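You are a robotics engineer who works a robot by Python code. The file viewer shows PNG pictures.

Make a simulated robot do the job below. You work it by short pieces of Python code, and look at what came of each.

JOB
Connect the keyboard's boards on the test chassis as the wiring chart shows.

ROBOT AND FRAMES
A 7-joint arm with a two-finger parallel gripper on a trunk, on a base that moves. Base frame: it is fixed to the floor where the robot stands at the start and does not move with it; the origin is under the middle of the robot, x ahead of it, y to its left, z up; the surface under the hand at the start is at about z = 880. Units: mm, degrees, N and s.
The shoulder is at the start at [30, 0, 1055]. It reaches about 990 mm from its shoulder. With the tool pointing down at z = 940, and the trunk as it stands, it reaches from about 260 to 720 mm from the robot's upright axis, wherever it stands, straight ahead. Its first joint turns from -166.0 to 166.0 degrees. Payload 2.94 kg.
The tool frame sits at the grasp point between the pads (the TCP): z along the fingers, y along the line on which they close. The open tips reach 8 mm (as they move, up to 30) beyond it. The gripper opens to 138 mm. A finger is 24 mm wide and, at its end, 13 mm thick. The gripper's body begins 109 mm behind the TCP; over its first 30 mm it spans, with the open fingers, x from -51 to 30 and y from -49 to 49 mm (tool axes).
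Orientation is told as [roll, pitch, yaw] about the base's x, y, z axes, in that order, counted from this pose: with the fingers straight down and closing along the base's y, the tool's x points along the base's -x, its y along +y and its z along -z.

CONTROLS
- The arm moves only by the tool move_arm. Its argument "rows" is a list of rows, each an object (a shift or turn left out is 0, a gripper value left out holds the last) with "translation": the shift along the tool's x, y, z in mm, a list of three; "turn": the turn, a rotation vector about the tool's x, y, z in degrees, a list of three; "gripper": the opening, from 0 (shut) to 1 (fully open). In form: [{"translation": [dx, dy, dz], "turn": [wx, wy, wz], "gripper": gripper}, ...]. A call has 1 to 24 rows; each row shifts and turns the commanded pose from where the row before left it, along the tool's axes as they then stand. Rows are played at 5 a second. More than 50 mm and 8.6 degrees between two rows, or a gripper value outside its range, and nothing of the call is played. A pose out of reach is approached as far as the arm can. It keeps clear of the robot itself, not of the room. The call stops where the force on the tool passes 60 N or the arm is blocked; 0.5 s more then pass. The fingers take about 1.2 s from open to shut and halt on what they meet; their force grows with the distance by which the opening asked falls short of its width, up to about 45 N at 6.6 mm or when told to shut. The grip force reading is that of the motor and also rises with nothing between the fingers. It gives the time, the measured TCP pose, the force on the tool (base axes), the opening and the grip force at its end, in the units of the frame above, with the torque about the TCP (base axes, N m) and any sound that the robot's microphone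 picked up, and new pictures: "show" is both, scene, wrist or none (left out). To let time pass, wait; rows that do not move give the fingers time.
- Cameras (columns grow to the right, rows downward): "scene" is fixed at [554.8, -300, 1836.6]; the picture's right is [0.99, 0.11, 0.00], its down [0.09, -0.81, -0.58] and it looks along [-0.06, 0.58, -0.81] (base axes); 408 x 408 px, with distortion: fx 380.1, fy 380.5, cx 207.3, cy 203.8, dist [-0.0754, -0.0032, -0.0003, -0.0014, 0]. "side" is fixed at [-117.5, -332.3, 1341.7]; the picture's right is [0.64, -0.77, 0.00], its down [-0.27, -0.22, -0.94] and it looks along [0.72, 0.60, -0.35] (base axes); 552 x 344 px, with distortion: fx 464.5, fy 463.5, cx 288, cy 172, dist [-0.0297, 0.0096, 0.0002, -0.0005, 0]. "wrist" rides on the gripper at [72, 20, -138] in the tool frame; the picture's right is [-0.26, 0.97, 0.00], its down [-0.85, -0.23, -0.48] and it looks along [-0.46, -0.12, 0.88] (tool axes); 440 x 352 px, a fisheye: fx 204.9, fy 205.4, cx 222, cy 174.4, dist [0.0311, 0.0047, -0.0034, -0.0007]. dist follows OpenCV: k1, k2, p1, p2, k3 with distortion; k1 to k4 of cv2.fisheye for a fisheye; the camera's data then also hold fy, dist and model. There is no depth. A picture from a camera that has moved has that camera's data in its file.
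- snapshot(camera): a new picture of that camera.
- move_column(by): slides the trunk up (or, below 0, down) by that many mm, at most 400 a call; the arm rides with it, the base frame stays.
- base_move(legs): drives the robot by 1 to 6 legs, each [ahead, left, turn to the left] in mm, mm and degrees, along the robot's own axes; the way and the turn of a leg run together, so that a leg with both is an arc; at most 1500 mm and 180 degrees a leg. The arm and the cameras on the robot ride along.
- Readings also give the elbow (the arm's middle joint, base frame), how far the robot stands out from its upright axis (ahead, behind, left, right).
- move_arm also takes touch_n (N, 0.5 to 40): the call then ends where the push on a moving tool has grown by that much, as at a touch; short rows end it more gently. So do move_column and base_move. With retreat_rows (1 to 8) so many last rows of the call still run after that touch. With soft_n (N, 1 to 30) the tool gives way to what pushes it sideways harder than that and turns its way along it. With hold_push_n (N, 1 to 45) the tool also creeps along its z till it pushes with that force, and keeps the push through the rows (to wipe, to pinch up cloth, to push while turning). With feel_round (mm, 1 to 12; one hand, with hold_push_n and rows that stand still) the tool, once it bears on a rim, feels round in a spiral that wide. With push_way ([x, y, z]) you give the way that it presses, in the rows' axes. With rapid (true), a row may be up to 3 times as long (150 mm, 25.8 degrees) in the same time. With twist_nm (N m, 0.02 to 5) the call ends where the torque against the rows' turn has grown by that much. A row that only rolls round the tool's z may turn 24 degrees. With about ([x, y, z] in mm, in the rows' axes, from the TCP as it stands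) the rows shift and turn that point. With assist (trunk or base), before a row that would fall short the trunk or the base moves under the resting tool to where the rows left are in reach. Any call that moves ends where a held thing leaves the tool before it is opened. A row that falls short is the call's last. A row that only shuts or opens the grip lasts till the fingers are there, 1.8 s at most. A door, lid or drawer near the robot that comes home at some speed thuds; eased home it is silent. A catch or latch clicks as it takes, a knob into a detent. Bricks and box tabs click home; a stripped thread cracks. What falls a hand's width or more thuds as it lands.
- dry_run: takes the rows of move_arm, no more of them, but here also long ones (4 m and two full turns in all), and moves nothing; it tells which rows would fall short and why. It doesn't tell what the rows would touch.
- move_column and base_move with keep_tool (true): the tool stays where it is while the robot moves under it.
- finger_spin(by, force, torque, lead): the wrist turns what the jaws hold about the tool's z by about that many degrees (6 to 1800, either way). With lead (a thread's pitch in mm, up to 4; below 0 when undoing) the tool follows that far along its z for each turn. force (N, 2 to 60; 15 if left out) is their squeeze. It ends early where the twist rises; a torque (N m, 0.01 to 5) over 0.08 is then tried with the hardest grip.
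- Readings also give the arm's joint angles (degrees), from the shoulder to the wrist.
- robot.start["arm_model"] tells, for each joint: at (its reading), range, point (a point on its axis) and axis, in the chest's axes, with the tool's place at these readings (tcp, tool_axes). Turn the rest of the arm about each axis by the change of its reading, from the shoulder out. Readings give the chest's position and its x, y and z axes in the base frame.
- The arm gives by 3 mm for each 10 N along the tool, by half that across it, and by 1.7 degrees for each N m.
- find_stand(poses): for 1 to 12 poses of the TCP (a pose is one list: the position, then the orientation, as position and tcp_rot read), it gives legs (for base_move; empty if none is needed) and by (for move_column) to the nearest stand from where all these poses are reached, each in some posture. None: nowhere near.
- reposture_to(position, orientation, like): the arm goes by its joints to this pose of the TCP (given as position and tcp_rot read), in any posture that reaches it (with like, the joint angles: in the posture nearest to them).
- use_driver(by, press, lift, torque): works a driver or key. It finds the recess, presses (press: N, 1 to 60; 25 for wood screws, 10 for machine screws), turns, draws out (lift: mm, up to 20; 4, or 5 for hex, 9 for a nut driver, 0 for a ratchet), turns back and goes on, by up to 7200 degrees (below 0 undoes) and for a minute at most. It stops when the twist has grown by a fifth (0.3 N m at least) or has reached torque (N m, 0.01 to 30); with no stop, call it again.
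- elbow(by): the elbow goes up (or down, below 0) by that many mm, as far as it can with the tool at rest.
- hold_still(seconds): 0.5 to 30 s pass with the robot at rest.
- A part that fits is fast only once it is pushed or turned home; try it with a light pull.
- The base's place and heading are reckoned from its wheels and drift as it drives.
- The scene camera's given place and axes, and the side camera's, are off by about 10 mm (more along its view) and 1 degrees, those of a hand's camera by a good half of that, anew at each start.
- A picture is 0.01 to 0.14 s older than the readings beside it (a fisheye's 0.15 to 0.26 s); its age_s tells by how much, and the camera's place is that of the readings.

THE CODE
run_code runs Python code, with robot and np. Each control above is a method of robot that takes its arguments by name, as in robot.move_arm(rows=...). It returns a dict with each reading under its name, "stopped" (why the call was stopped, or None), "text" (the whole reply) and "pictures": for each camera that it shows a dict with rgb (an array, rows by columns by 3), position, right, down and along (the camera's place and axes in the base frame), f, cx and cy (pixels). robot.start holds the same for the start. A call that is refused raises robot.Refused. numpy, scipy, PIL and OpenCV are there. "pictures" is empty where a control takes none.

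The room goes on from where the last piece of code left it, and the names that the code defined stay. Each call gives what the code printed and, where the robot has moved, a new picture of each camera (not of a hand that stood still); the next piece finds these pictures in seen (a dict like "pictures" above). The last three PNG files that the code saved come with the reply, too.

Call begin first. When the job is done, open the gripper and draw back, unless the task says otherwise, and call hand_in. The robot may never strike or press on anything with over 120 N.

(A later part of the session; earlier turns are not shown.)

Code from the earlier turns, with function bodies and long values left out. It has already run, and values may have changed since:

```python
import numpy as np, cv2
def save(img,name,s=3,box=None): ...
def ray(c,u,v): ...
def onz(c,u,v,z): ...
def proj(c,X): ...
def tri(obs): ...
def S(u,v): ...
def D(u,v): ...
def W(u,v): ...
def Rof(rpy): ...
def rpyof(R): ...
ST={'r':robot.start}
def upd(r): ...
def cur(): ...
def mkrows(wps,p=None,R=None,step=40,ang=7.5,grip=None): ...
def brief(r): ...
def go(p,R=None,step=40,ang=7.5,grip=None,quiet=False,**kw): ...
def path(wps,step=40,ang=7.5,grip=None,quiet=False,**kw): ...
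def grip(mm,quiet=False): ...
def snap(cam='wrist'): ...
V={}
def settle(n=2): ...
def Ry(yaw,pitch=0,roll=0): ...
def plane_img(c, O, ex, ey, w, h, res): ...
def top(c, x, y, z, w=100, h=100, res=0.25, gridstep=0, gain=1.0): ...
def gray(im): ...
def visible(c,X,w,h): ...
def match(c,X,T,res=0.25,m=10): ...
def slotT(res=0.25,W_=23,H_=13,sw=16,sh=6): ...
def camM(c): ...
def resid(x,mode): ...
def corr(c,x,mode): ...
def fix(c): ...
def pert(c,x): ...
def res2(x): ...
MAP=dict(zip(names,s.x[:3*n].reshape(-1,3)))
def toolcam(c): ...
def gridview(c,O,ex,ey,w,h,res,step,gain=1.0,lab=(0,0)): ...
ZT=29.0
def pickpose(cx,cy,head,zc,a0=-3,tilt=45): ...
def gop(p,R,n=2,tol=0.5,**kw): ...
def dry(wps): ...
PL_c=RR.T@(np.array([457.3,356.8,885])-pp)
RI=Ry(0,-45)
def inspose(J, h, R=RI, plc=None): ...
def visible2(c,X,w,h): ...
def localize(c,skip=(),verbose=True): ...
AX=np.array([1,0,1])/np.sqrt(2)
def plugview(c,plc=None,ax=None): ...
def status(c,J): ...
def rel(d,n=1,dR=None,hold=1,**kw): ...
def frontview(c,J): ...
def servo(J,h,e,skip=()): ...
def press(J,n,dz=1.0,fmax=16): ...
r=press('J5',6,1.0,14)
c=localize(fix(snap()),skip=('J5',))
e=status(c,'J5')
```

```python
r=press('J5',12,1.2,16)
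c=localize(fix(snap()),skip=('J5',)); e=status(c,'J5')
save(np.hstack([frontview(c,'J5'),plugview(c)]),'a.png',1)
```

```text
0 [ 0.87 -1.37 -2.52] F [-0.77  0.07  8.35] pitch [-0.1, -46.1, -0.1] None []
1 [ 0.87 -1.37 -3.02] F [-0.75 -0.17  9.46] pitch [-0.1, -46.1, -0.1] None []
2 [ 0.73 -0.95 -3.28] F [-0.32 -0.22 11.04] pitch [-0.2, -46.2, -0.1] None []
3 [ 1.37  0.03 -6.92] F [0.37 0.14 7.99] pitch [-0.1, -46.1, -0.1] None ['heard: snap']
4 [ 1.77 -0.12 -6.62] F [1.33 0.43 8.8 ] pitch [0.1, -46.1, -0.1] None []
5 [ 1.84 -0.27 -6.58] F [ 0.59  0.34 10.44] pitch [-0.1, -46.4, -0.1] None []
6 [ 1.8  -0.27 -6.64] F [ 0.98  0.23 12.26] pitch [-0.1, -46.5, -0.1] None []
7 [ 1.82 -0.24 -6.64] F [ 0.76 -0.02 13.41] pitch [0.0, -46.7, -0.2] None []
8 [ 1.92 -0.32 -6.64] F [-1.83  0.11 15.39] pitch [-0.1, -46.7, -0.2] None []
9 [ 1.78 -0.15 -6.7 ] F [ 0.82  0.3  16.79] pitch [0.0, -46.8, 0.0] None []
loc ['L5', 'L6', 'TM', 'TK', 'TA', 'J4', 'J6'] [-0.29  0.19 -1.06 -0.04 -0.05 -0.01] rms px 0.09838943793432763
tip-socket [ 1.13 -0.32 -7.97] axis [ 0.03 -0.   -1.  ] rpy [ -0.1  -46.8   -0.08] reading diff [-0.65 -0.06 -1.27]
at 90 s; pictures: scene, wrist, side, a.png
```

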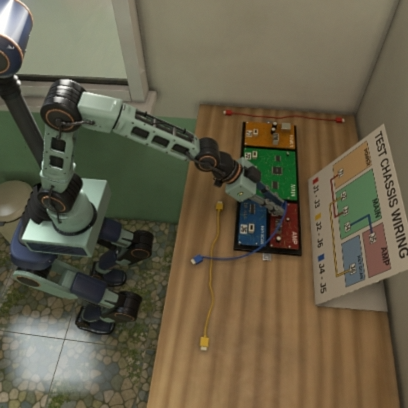

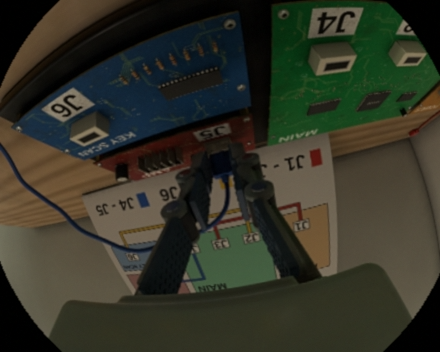

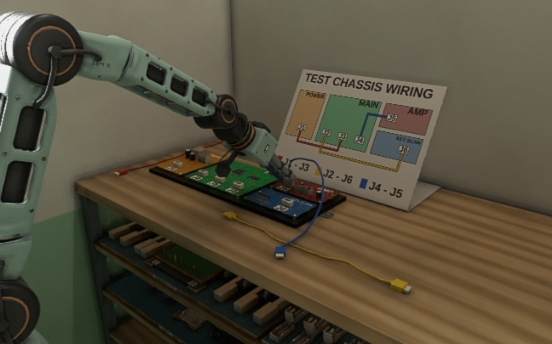

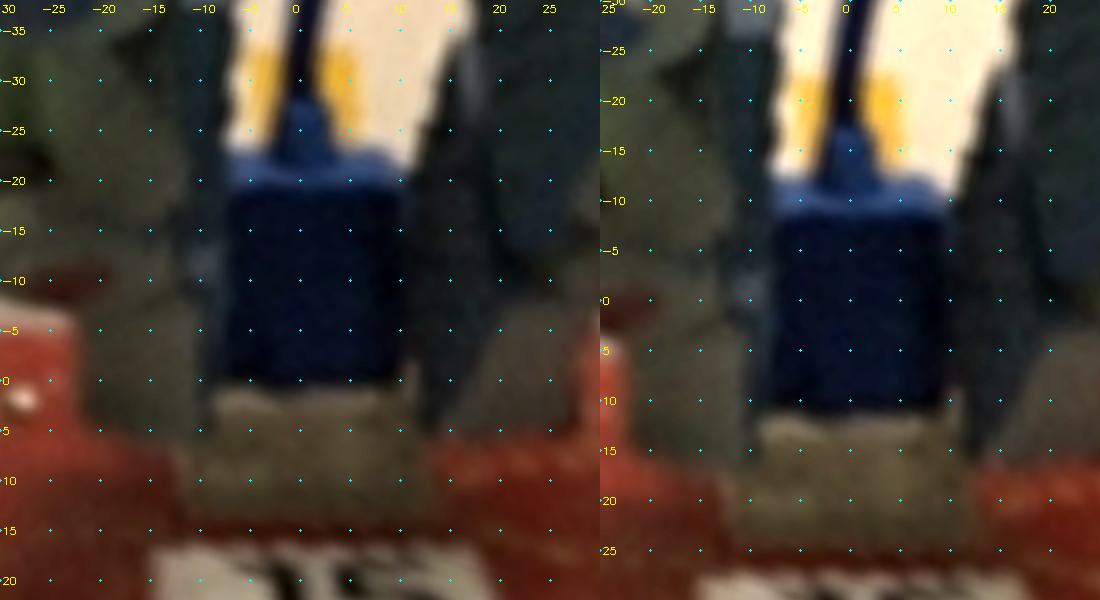

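```python
def unload(J,pull=2.0):
    for i in range(20):
        F=np.array(ST['r'].get('mean force',ST['r']['force']))
        if F[2]<-pull: break
        dz=float(np.clip((F[2]+pull)*0.4,0.8,3))
        r=rel([0,0,dz],1,hold=2); p,R=cur()
        print(' up',round(dz,1),p+R@(PL_c+19.5*AX)-MAP[J],r['mean force'],[l for l in r['text'].split('\n') if 'heard' in l])
    r=rel([0,0,-2.0],1,hold=2); print(r['mean force'])
unload('J5')
c=localize(fix(snap()),skip=('J5',)); e=status(c,'J5')
grip(34)
p,R=cur(); go(p-R[:,2]*50,R,step=10); settle()
c2=localize(fix(snap()),skip=('J5',))
save(np.hstack([frontview(c,'J5'),frontview(c2,'J5')]),'a.png',1)
```

```text
up 3.0 [ 1.73 -0.27 -6.78] [-0.55, 0.24, 12.28] []
 up 3.0 [ 1.81 -0.27 -6.67] [0.47, 0.84, 8.72] []
 up 3.0 [ 1.67 -0.2  -6.76] [2.2, 0.91, 4.15] []
 up 2.5 [ 1.71 -0.3  -6.7 ] [2.71, 0.43, 1.04] []
 up 1.2 [ 1.75 -0.27 -6.75] [3.09, 0.38, 0.0] []
 up 0.8 [ 1.69 -0.27 -6.69] [3.4, 0.42, -0.84] []
 up 0.8 [ 1.6  -0.2  -6.83] [3.15, 0.23, -2.26] []
[3.04, 0.13, -0.24]
loc ['L5', 'L6', 'TM', 'TK', 'TA', 'J4', 'J6'] [-0.49  0.32 -0.9  -0.04 -0.05 -0.04] rms px 0.10217098608463651
tip-socket [ 1.02 -0.31 -7.9 ] axis [ 0.01 -0.   -1.  ] rpy [ -0.11 -45.41  -0.05] reading diff [-0.73 -0.06 -1.26]
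t 96.4 pos [671.8, 329.4, 941.2] rot [0.0, -45.4, 0.0] F [-0.8, 0.0, 0.3] M [0.02, 0.02, 0.01] gap 33.5 ff 0.4 stop None
   > mean force: [0.92, 0.56, -0.15]
   > joints allow a turn about the tool's z of: [220.0, -230.0]
t 98.0 pos [638.6, 329.3, 976.6] rot [0.1, -45.4, 0.0] F [-0.2, 0.7, 0.0] M [0.01, 0.0, 0.02] gap 33.5 ff 0.1 stop None
   > joints allow a turn about the tool's z of: [220.0, -230.0]
loc ['L4', 'L5', 'L6', 'C3', 'C4', 'TM', 'TK', 'TA', 'J3', 'J4', 'J6'] [ 0.04  0.78 -0.26  0.02 -0.14 -0.08] rms px 0.11595041998931771
at 98 s; pictures: scene, wrist, side, a.png
```

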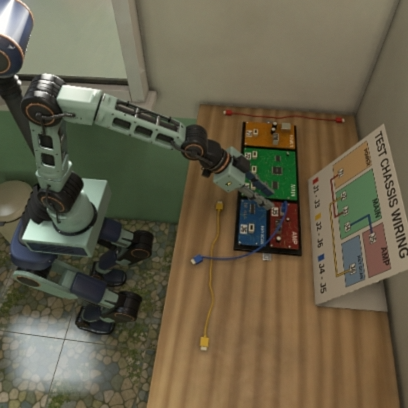

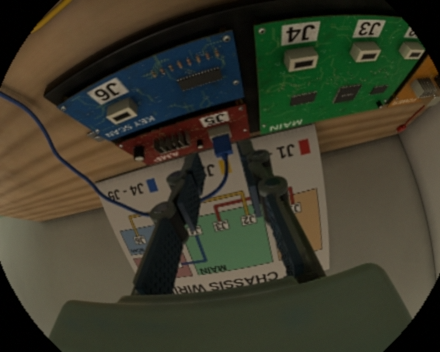

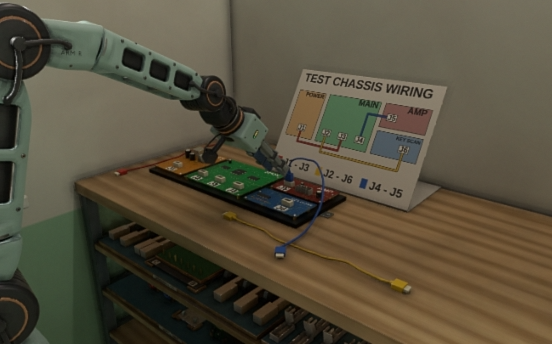

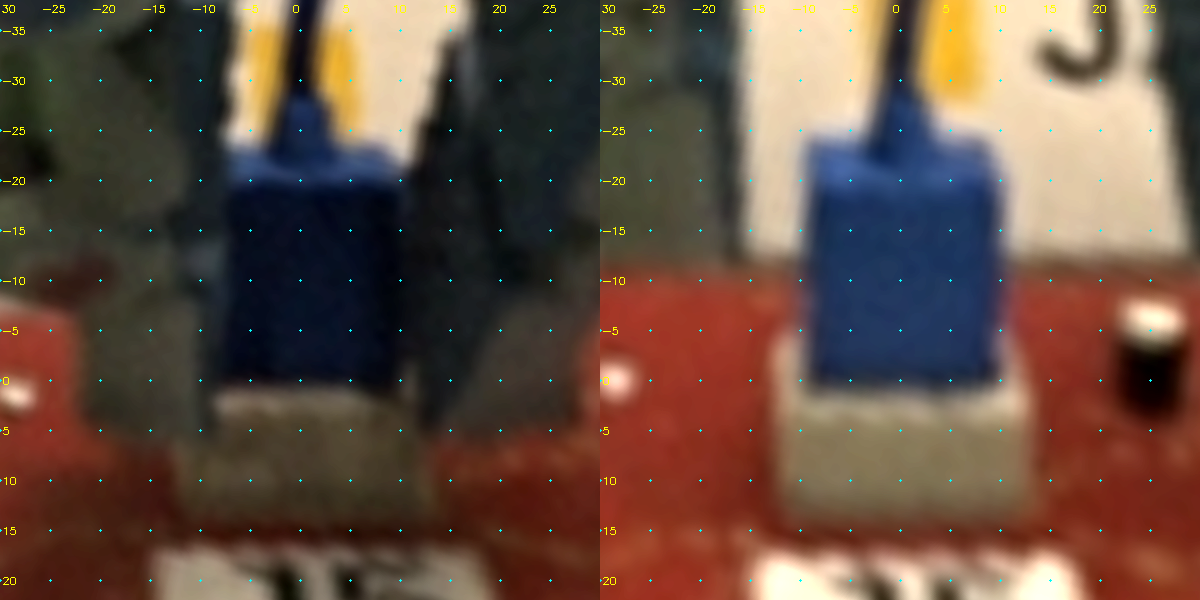

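```python
path([([560,330,1040],Ry(0,-30)),([500,200,1020],Ry(0,0))]); grip(70,True)
go([500,170,990],Ry(0,0)); settle()
c=fix(snap()); V['j']=c
save(c['rgb'],'a.png',3); save(top(c,465,175,890,120,120,0.15,10,1.5),'b.png',1)
```

```text
t 100.3 pos [498.7, 200.5, 1020.7] rot [0.2, 0.3, 0.1] F [0.5, 0.0, -0.3] M [-0.02, 0.06, -0.03] gap 34.0 ff 0.4 stop None
   > joints allow a turn about the tool's z of: [190.0, -170.0]
t 101.9 pos [500.1, 169.7, 990.8] rot [0.2, 0.0, 0.1] F [-0.1, 0.5, -0.2] M [-0.03, -0.02, 0.03] gap 69.5 ff 0.5 stop None
   > joints allow a turn about the tool's z of: [200.0, -160.0]
at 102 s; pictures: scene, wrist, side, a.png, b.png
```

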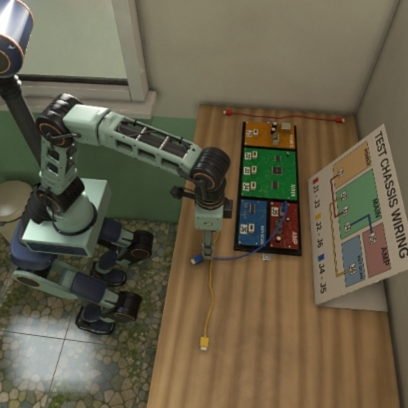

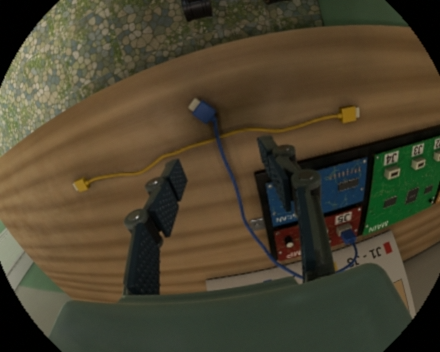

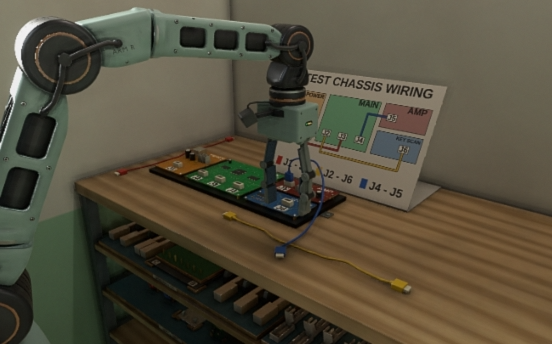

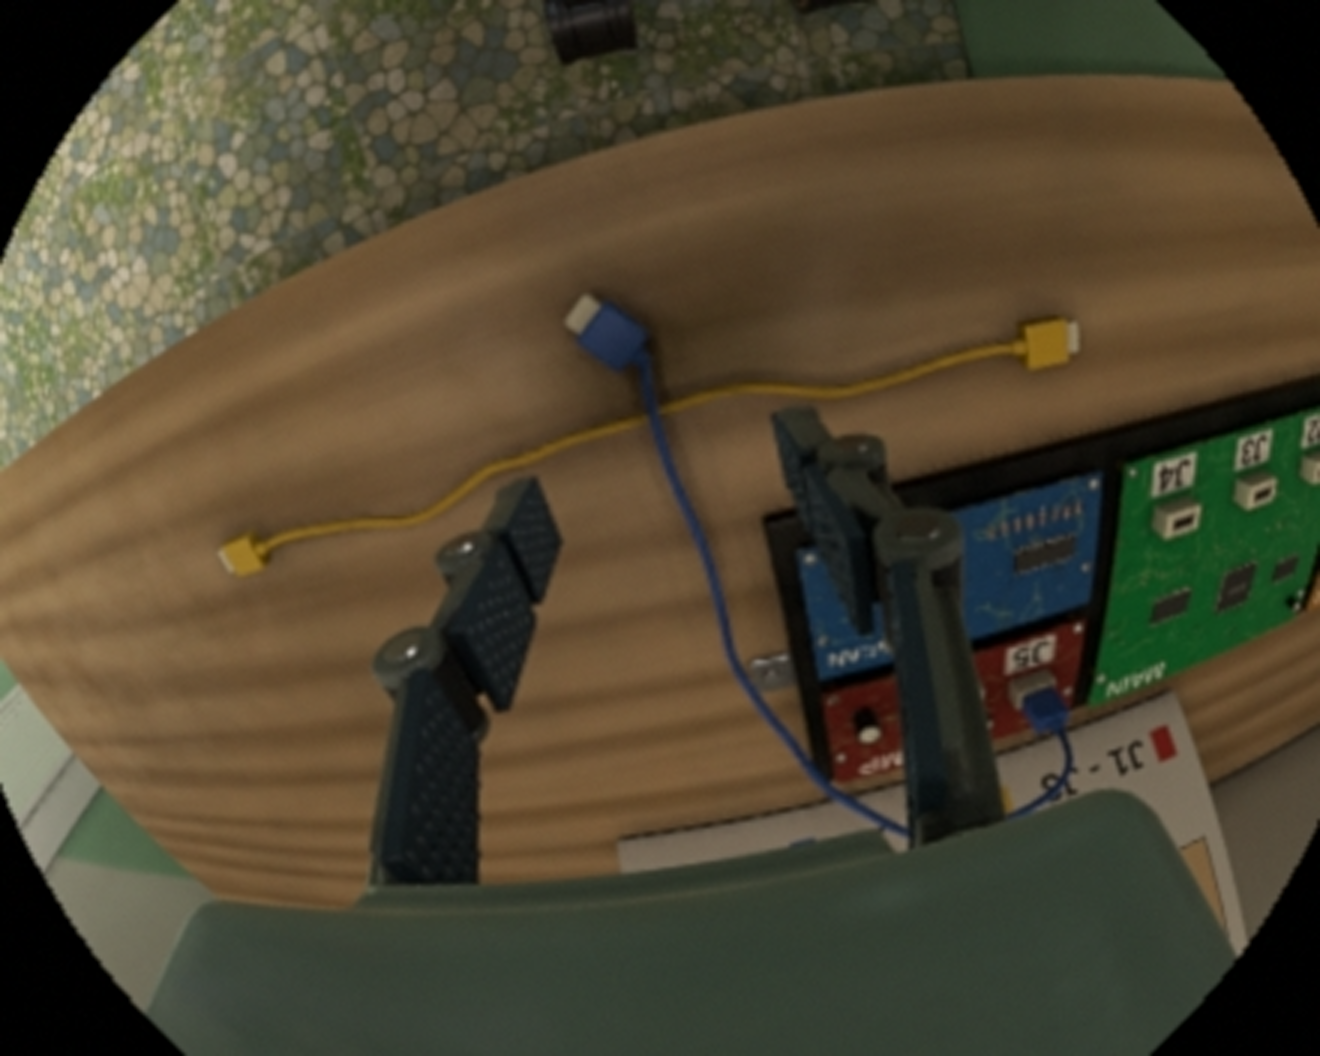

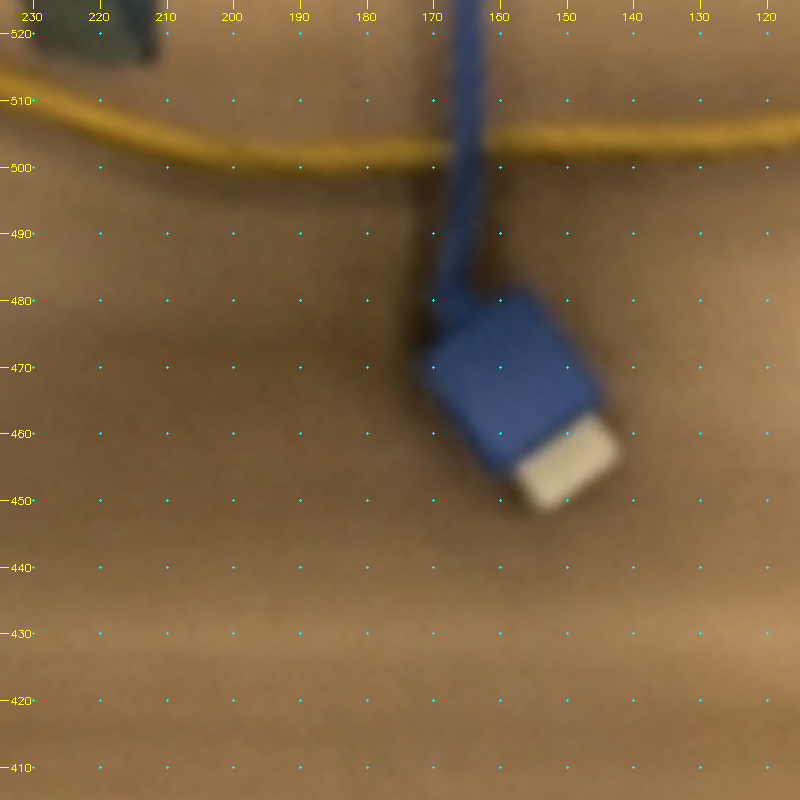

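```python
p,R=pickpose(468,158.5,217,915)
dry([([490,170,1040],Ry(37,0)),(p+[0,0,60],R),(p,R),(p-[0,0,35],R)])
print(robot.find_stand(poses=[list(p-[0,0,35])+list(rpyof(R)),list(p+[0,0,60])+list(rpyof(R))])['text'])
```

```text
every row is in reach
legs: [[75.0, 0.0, 0.0]]
by: 100.0
at 102 s; pictures: scene, wrist, side
```

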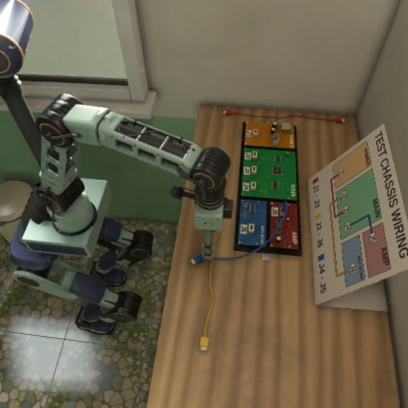

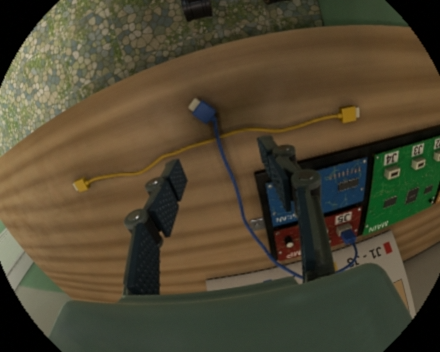

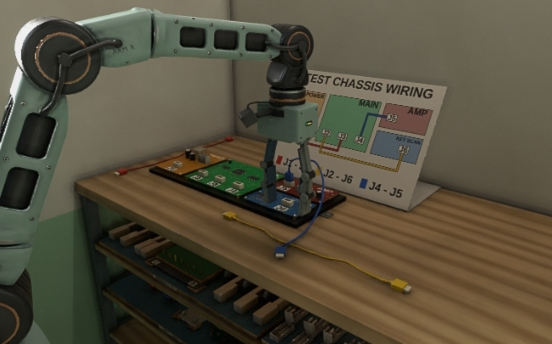

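```python
go([490,170,1040],Ry(0,0),grip=34/138)
r=upd(robot.move_column(by=170,keep_tool=True)); brief(r)
dry([([490,170,1040],Ry(37,0)),(p+[0,0,60],R),(p,R),(p-[0,0,35],R)])
path([([490,170,1040],Ry(37,0)),(p+[0,0,60],R)]); print(ST['r']['joint angles'],ST['r']['elbow'])
```

```text
t 103.3 pos [490.0, 171.1, 1038.4] rot [0.1, -0.1, 0.1] F [-1.0, -0.4, -0.3] M [0.03, 0.03, -0.01] gap 33.7 ff 0.1 stop None
   > joints allow a turn about the tool's z of: [190.0, -160.0]
t 106.3 pos [490.0, 171.3, 1037.9] rot [-0.2, 0.1, -0.3] F [0.7, 0.4, 0.9] M [0.01, -0.03, 0.0] gap 34.2 ff 0.1 stop None
every row is in reach
t 109.2 pos [480.6, 166.6, 1006.0] rot [-0.3, 45.1, 36.8] F [-0.4, 0.4, 0.3] M [0.02, 0.01, -0.01] gap 33.7 ff 0.1 stop None
   > joints allow a turn about the tool's z of: [270.0, -150.0]
[5.6, 45.0, 3.8, 73.6, -29.8, 98.6, -33.7] [306.6, 294.7, 1336.5]
at 109 s; pictures: scene, wrist, side
```

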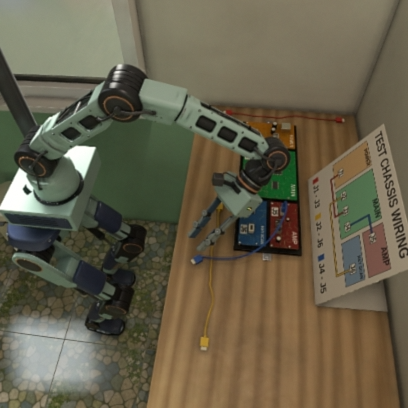

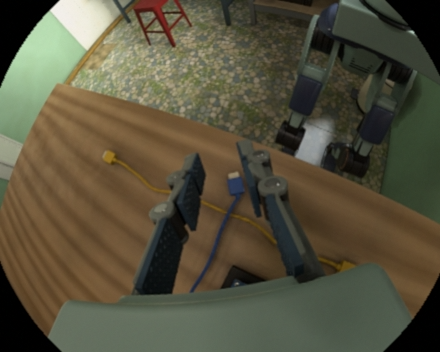

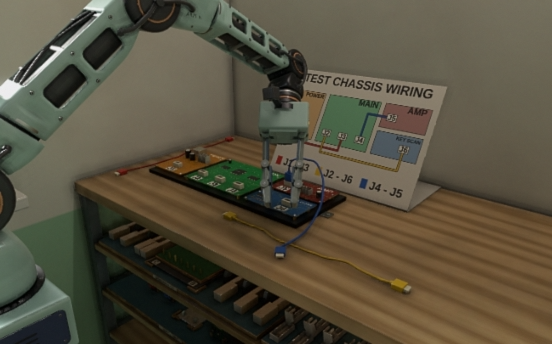

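```python
def lieview(c,cx,cy,head,z=890):
    a=np.array([np.cos(np.radians(head)),np.sin(np.radians(head)),0]); w=np.cross(a,[0,0,1])*-1
    im=gridview(c,[cx,cy,z],w,a,60,70,0.1,5,1.8)
    cv2.rectangle(im,(200,240),(400,460),(255,255,255),1)
    return im   # right = w (left of heading), down = heading
p,R=pickpose(468,158.5,217,903)
go(p,R,step=20); settle()
c=fix(snap()); save(lieview(c,468,158.5,217),'a.png',1); save(c['rgb'],'b.png',2)
```

```text
t 110.5 pos [478.5, 168.4, 930.0] rot [0.4, 45.0, 37.3] F [-0.5, 0.4, -0.2] M [-0.03, 0.02, 0.03] gap 33.9 ff 0.3 stop None
   > joints allow a turn about the tool's z of: [260.0, -160.0]
at 111 s; pictures: scene, wrist, side, a.png, b.png
```

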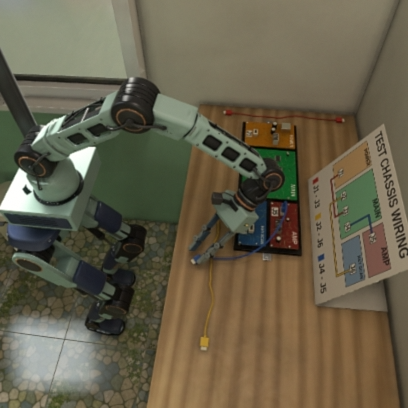

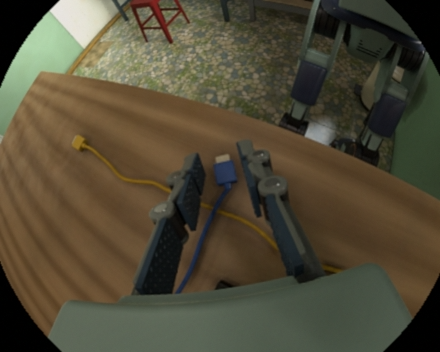

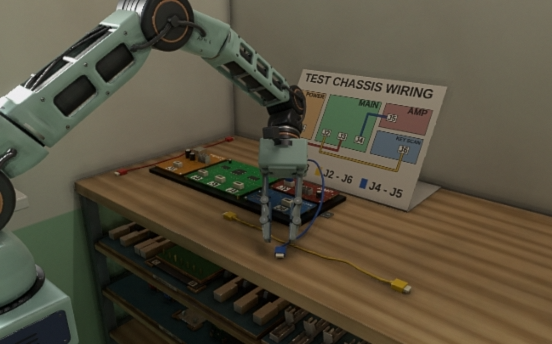

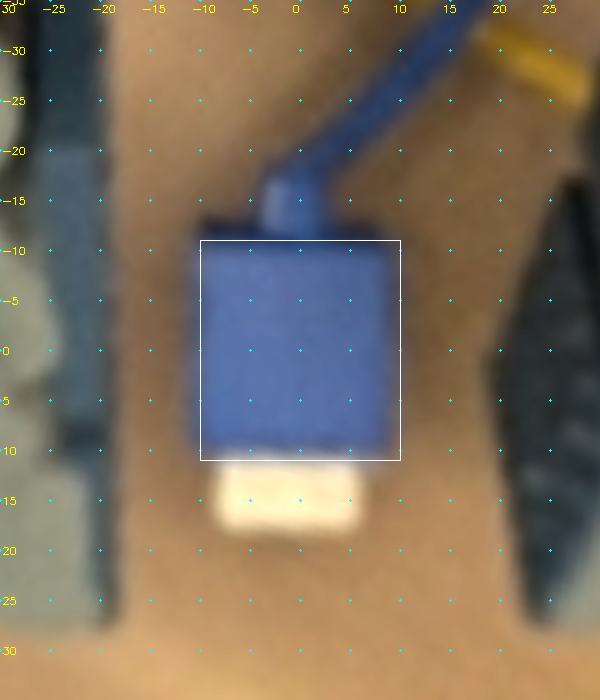

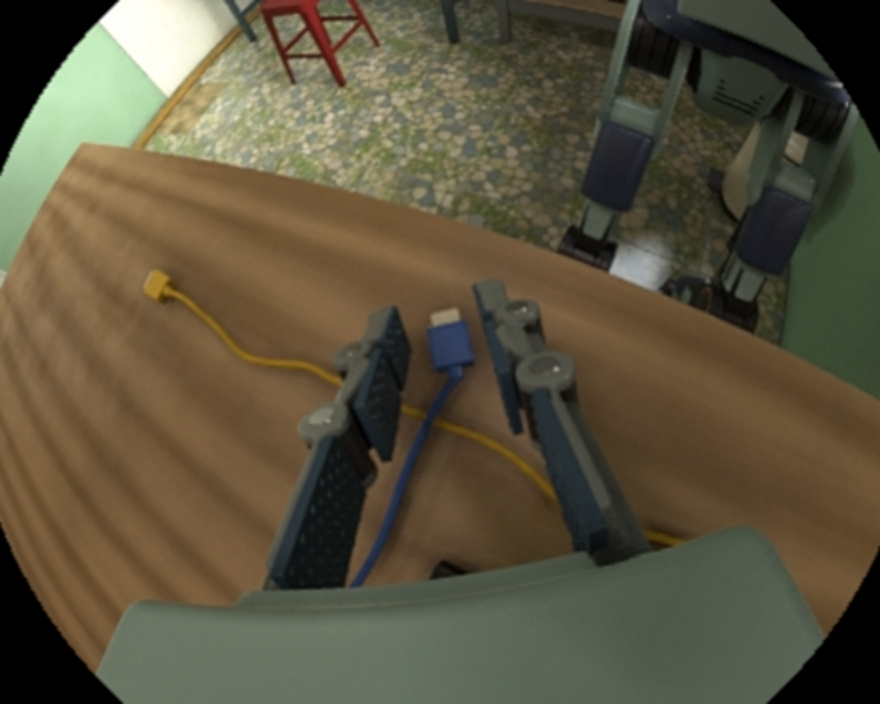

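```python
def takeplug(cx,cy,head,a0=-3):
    global PL_c
    p,R=pickpose(cx,cy,head,888,a0)
    go(p,R,step=10,quiet=True); settle()
    r=go(p-[0,0,14],R,step=2,touch_n=2.5,quiet=True)
    settle(2); pp,RR=cur(); cn=pp+RR@[-12,0,ZT]; print('corner',cn)
    if abs(cn[2]-880)>2: print('unexpected touch height'); return None
    rel([0,0,0.7]); grip(24,True); r=grip(0); settle()
    c0=fix(snap()); pp,RR=c0['tcp']
    PL_c=RR.T@(np.array([cx,cy,885])-pp); PL_c[1]=0; print('PL_c',PL_c)
    rel([0,0,30],3); c1=fix(snap()); brief(ST['r'])
    save(np.hstack([plugview(c0),plugview(c1)]),'a.png',1)
    return c1
c=takeplug(467.9,159.7,217)
```

```text
t 114.1 pos [481.4, 168.5, 909.4] rot [-0.2, 45.2, 36.9] F [0.6, 0.6, -0.3] M [0.02, 0.01, 0.01] gap 33.6 ff 0.1 stop stopped in row 7: the force on the tool changed by as much as was asked; the commanded pose now lies on the row's line, as far along as the tool got
   > joints allow a turn about the tool's z of: [260.0, -160.0]
   > stopped in row 7: the force on the tool changed by as much as was asked; the commanded pose now lies on the row's line, as far along as the tool got
corner [471.8  161.26 880.51]
t 116.4 pos [481.4, 168.5, 909.4] rot [-0.2, 45.1, 36.9] F [-0.1, 0.1, 1.0] M [0.02, 0.02, 0.02] gap 19.8 ff 44.9 stop None
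   > mean force: [0.14, -0.11, 0.13]
   > joints allow a turn about the tool's z of: [260.0, -160.0]
PL_c [-5.98  0.   28.6 ]
t 117.9 pos [480.0, 168.7, 939.7] rot [-0.2, 45.2, 37.0] F [-0.4, 0.8, -1.0] M [0.0, 0.01, -0.02] gap 19.8 ff 44.7 stop None
   > joints allow a turn about the tool's z of: [260.0, -160.0]
at 118 s; pictures: scene, wrist, side, a.png
```

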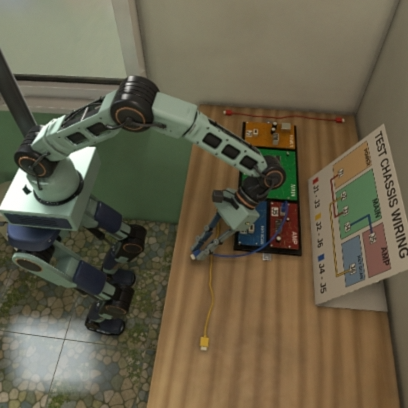

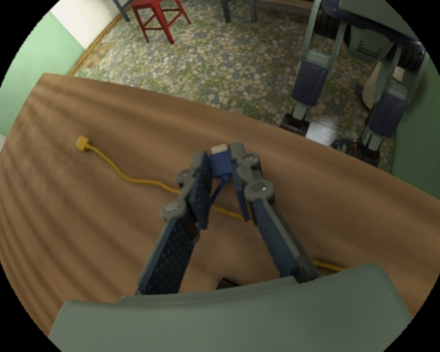

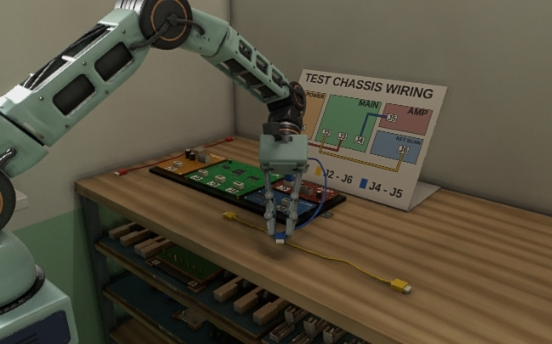

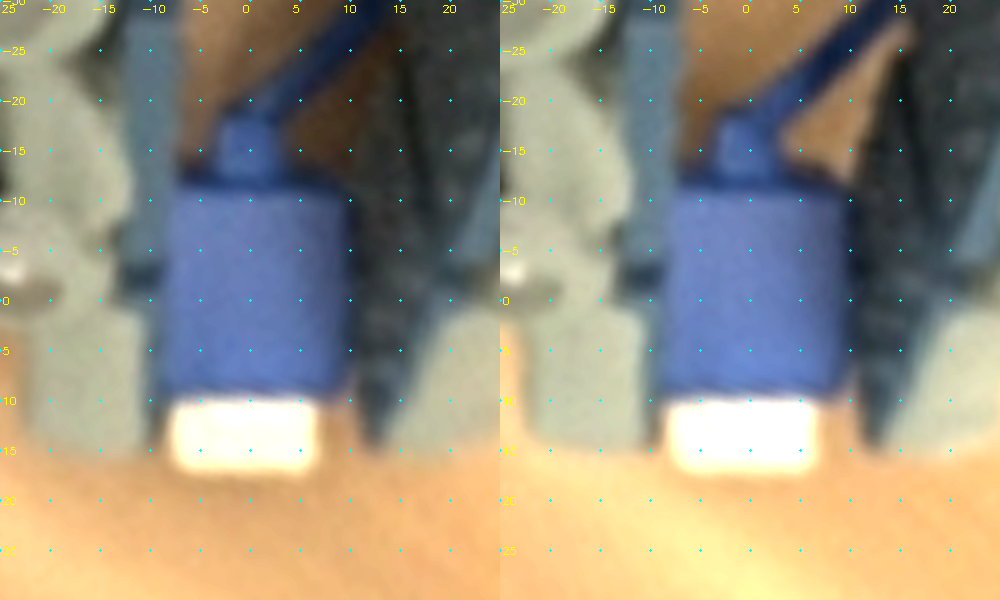

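```python
PL_c=PL_c-1.7*AX; print(PL_c)
go([490,200,1000],Ry(25,25),step=20,ang=5)
go([510,280,1020],Ry(0,0),step=20,ang=5)
r=upd(robot.move_column(by=-190,keep_tool=True)); brief(r)
s1=snap('side')
go([560,390,1010],Ry(0,-35),step=20,ang=5)
go(inspose('J4',22),RI,step=15,ang=5); settle()
s2=snap('side'); c=localize(fix(snap())); e=status(c,'J4'); print(ST['r']['joint angles'])
save(np.vstack([s1['rgb'],s2['rgb']]),'a.png',2); save(np.hstack([frontview(c,'J4'),plugview(c)]),'b.png',1)
```

```text
[-7.18  0.   27.4 ]
t 119.4 pos [490.5, 198.7, 999.6] rot [0.1, 25.0, 25.1] F [0.0, 0.1, 0.1] M [-0.01, 0.03, 0.01] gap 19.8 ff 45.4 stop None
   > joints allow a turn about the tool's z of: [250.0, -170.0]
t 121.4 pos [510.0, 279.5, 1020.2] rot [0.1, -0.3, -0.1] F [0.3, -0.5, 0.8] M [-0.03, 0.02, 0.01] gap 19.8 ff 44.7 stop None
   > joints allow a turn about the tool's z of: [220.0, -220.0]
t 124.8 pos [509.4, 279.4, 1021.2] rot [0.1, -0.2, -0.1] F [-0.9, 0.1, -0.8] M [0.02, -0.01, -0.02] gap 19.8 ff 44.2 stop None
t 126.6 pos [560.9, 391.1, 1010.1] rot [-0.1, -34.9, -0.4] F [-0.1, -0.3, -0.4] M [0.01, -0.02, -0.01] gap 19.8 ff 45.1 stop None
   > joints allow a turn about the tool's z of: [150.0, -180.0]
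t 127.8 pos [585.7, 413.6, 969.0] rot [0.1, -45.2, 0.4] F [0.3, 0.4, -0.7] M [0.04, -0.01, 0.01] gap 19.8 ff 44.5 stop None
   > joints allow a turn about the tool's z of: [130.0, -200.0]
loc ['L2', 'L3', 'L4', 'L5', 'L6', 'TA', 'J1', 'J2', 'J3', 'J4', 'J6'] [ 0.76  0.57 -0.06 -0.04  0.05 -0.11] rms px 0.12121869591391872
tip-socket [ 1.23 -0.27 20.53] axis [ 0. -0. -1.] rpy [ -0.04 -45.07   0.51] reading diff [1.12 1.27 0.06]
[0.2, 0.9, 14.9, 113.2, -25.6, 23.7, 33.6]
at 128 s; pictures: scene, wrist, side, a.png, b.png
```

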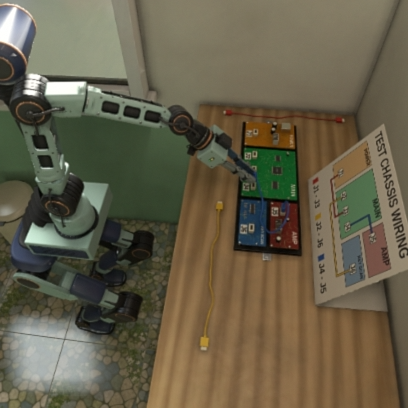

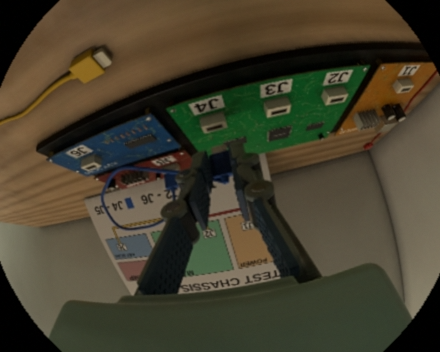

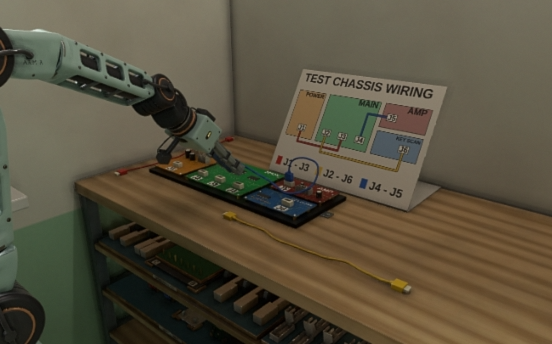

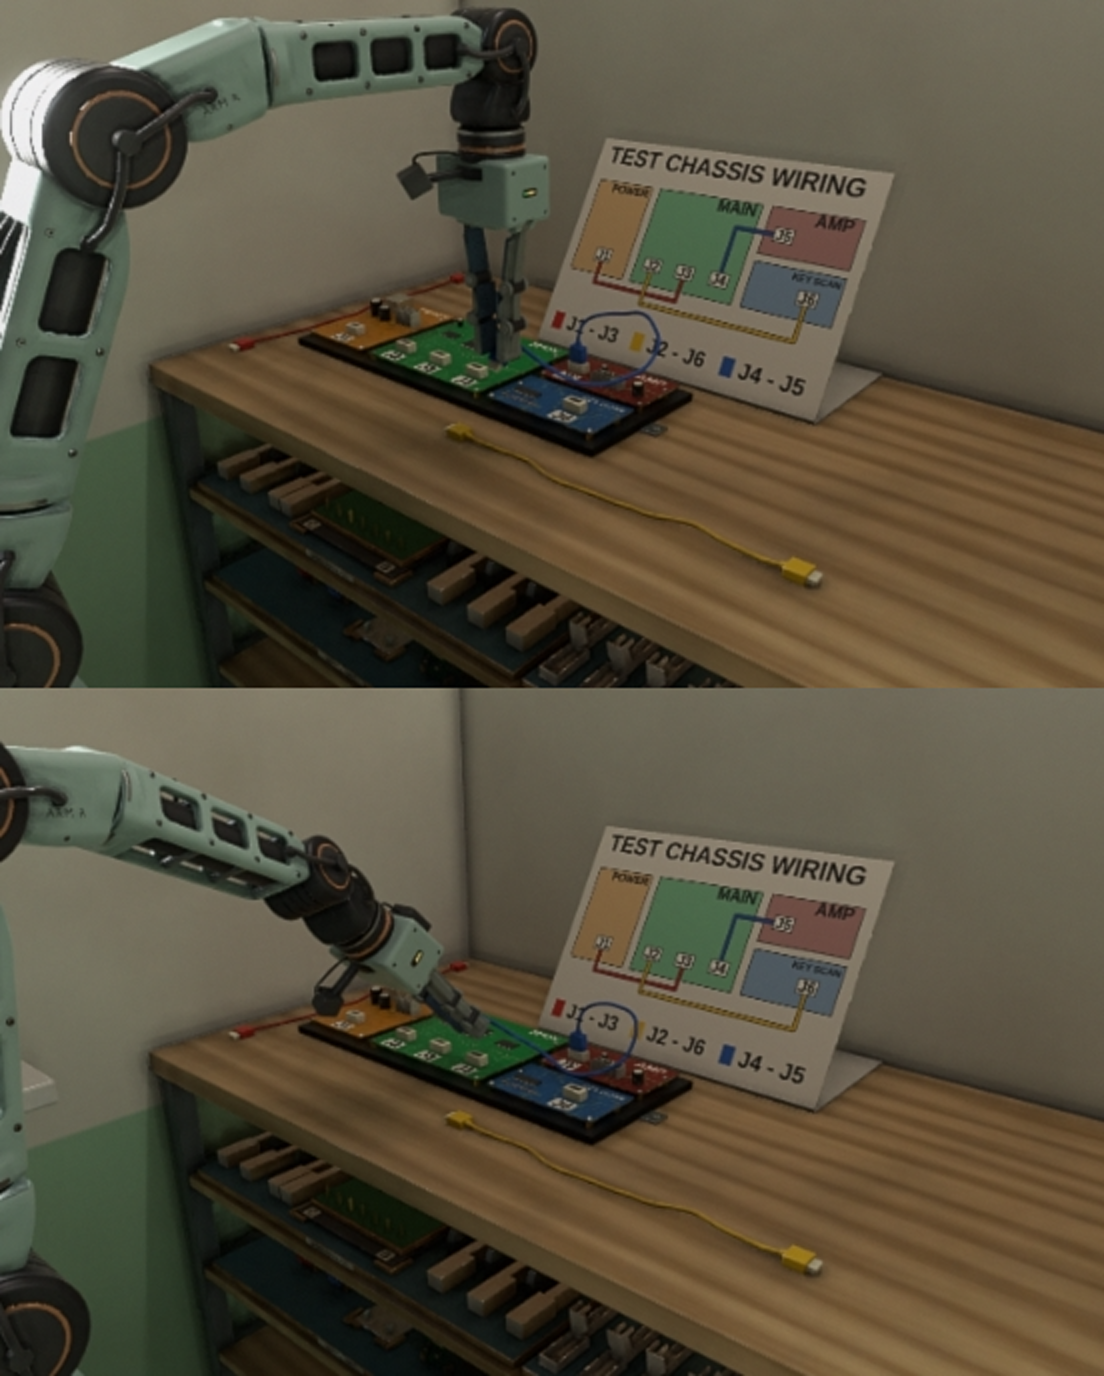

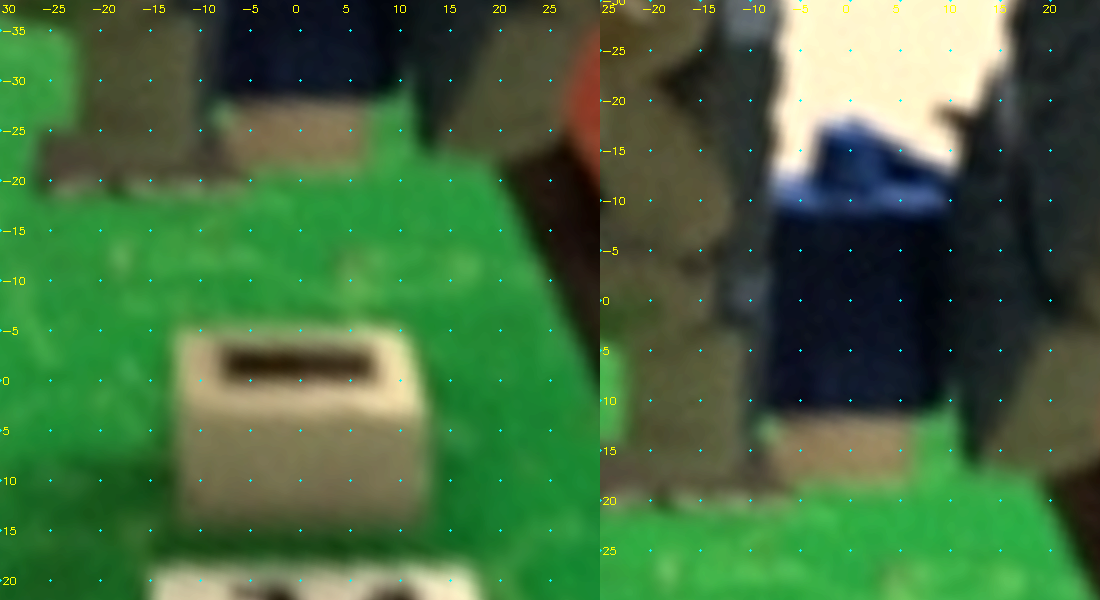

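```python
AIM=np.array([0.5,-0.25,0])
def approach(J,c,e,skip=()):
    y=rpyof(c['tool'][1]); 
    rel([0,0,0],1,dR=[-y[0],-45-y[1],-y[2]-0.15],hold=1)
    c=localize(fix(snap()),skip=skip); e=status(c,J)
    c,e=servo(J,8,e-AIM,skip=skip)
    c,e=servo(J,3,e-AIM,skip=skip+(J,))
    for i in range(3):
        if np.linalg.norm((e-AIM)[:2])<0.45: break
        c,e=servo(J,3,e-AIM,skip=skip+(J,))
    return c,e
c,e=approach('J4',c,e,skip=('J5',))
f1=frontview(c,'J4')
r=rel([0,0,-9],9,hold=0,touch_n=5); brief(r)
r=settle(3)
c=localize(fix(snap()),skip=('J5','J4')); e=status(c,'J4')
save(np.hstack([f1,frontview(c,'J4')]),'a.png',1)
```

```text
loc ['L2', 'L3', 'L4', 'L5', 'L6', 'TA', 'J1', 'J2', 'J3', 'J4', 'J6'] [ 0.44  0.34  0.15 -0.    0.03 -0.05] rms px 0.12456084957699268
tip-socket [ 1.14 -0.73 20.63] axis [ 0.  0. -1.] rpy [  0.04 -45.09   0.01] reading diff [1.01 0.97 0.15]
loc ['L2', 'L3', 'L4', 'L6', 'J1', 'J2', 'J3', 'J4', 'J6'] [ 1.21  1.56 -0.39  0.01 -0.05 -0.06] rms px 0.13261431441601265
tip-socket [0.16 0.56 8.39] axis [ 0.  0. -1.] rpy [  0.01 -45.05   0.02] reading diff [ 1.26  1.98 -0.77]
loc ['L2', 'L3', 'L4', 'L6', 'J1', 'J2', 'J3', 'J6'] [ 1.31  1.13  0.81 -0.06 -0.01 -0.1 ] rms px 0.08202935675118977
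tip-socket [ 1.39 -0.2   3.07] axis [ 0. -0. -1.] rpy [ -0.07 -45.21   0.06] reading diff [1.4  0.95 1.44]
loc ['L2', 'L3', 'L4', 'L6', 'J1', 'J2', 'J3', 'J6'] [ 0.56  0.3  -0.13 -0.01 -0.06 -0.09] rms px 0.08366573559684833
tip-socket [-0.14 -0.52  2.86] axis [ 0. -0. -1.] rpy [ -0.04 -45.07  -0.03] reading diff [ 0.44  0.94 -0.42]
loc ['L2', 'L3', 'L4', 'L6', 'J1', 'J2', 'J3', 'J6'] [ 0.7   0.04  0.17 -0.02 -0.03 -0.15] rms px 0.08441032009786717
tip-socket [ 0.85 -0.33  2.57] axis [ 0. -0. -1.] rpy [ -0.08 -45.11   0.02] reading diff [ 0.51  0.45 -0.33]
t 134.7 pos [586.5, 415.1, 947.0] rot [0.1, -45.1, 0.0] F [1.1, 0.3, 1.2] M [0.03, -0.02, -0.01] gap 19.8 ff 44.8 stop stopped in row 9: the force on the tool changed by as much as was asked; the commanded pose now lies on the row's line, as far along as the tool got
   > joints allow a turn about the tool's z of: [130.0, -210.0]
   > stopped in row 9: the force on the tool changed by as much as was asked; the commanded pose now lies on the row's line, as far along as the tool got
loc ['L2', 'L3', 'L4', 'L6', 'J1', 'J2', 'J3', 'J6'] [ 0.08  0.23  0.15 -0.01 -0.09 -0.14] rms px 0.0929947851055784
tip-socket [ 1.15 -0.22 -2.12] axis [ 0. -0. -1.] rpy [ -0.06 -45.1    0.02] reading diff [ 0.02 -0.06 -0.31]
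at 135 s; pictures: scene, wrist, side, a.png
```

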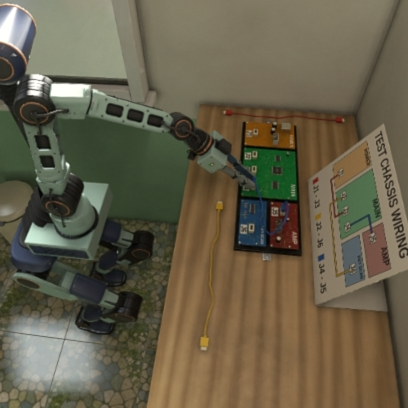

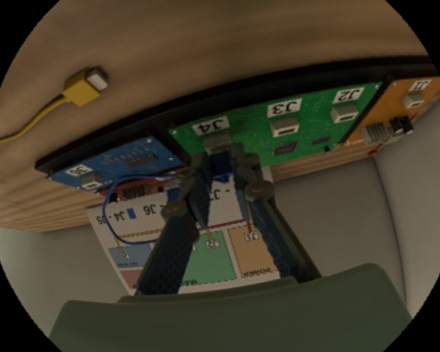

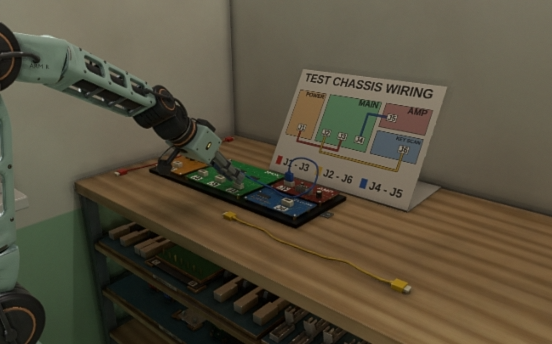

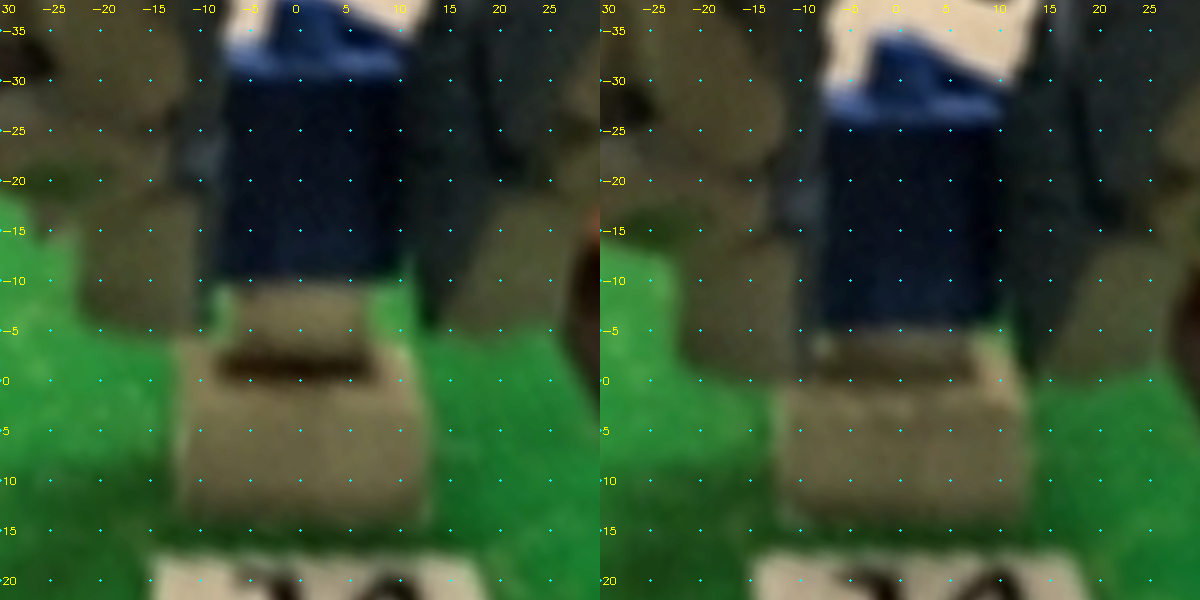

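```python
r=press('J4',16,1.5,15.5)
c=localize(fix(snap()),skip=('J5','J4')); e=status(c,'J4')
save(np.hstack([frontview(c,'J4'),plugview(c)]),'a.png',1)
```

```text
0 [ 1.05 -0.07 -1.83] F [1.12 0.4  3.17] pitch [0.2, -45.3, -0.2] None []
1 [ 1.18 -0.07 -1.65] F [-0.07 -0.37  5.03] pitch [0.2, -45.7, -0.2] None []
2 [-0.12 -0.7  -1.85] F [ 0.05 -0.47  6.97] pitch [0.1, -45.7, -0.1] None []
3 [-0.06 -0.63 -2.01] F [-0.03 -0.23  7.73] pitch [0.2, -45.8, -0.1] None []
4 [ 0.16 -0.41 -3.52] F [ 0.27 -0.36  8.73] pitch [0.2, -46.0, -0.3] None []
5 [ 0.22 -0.18 -3.98] F [ 0.05 -1.03 10.76] pitch [0.2, -46.1, 0.0] None []
6 [-0.42  0.43 -5.55] F [0.54 0.16 8.14] pitch [0.1, -45.7, -0.5] None ['heard: snap']
7 [ 0.26  0.3  -7.92] F [1.71 0.6  9.09] pitch [0.2, -46.0, -0.5] None []
8 [ 0.32  0.23 -7.88] F [ 1.65  0.   10.22] pitch [0.1, -46.1, -0.5] None []
9 [ 0.33  0.32 -7.89] F [ 1.66 -0.07 13.19] pitch [0.1, -46.3, -0.5] None []
10 [ 0.23  0.27 -7.99] F [ 1.25  0.61 14.92] pitch [0.1, -46.3, -0.4] None []
11 [ 0.25  0.22 -8.  ] F [ 1.57 -0.63 17.92] pitch [-0.1, -46.5, -0.4] None []
loc ['L2', 'L3', 'L4', 'L6', 'J2', 'J3'] [ 1.07 -0.46 -0.03 -0.01  0.06 -0.09] rms px 0.05843628154003742
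tip-socket [ 1.29  0.06 -7.95] axis [ 0.03 -0.   -1.  ] rpy [ -0.16 -46.54  -0.25] reading diff [ 1.01 -0.19  0.04]
at 144 s; pictures: scene, wrist, side, a.png
```

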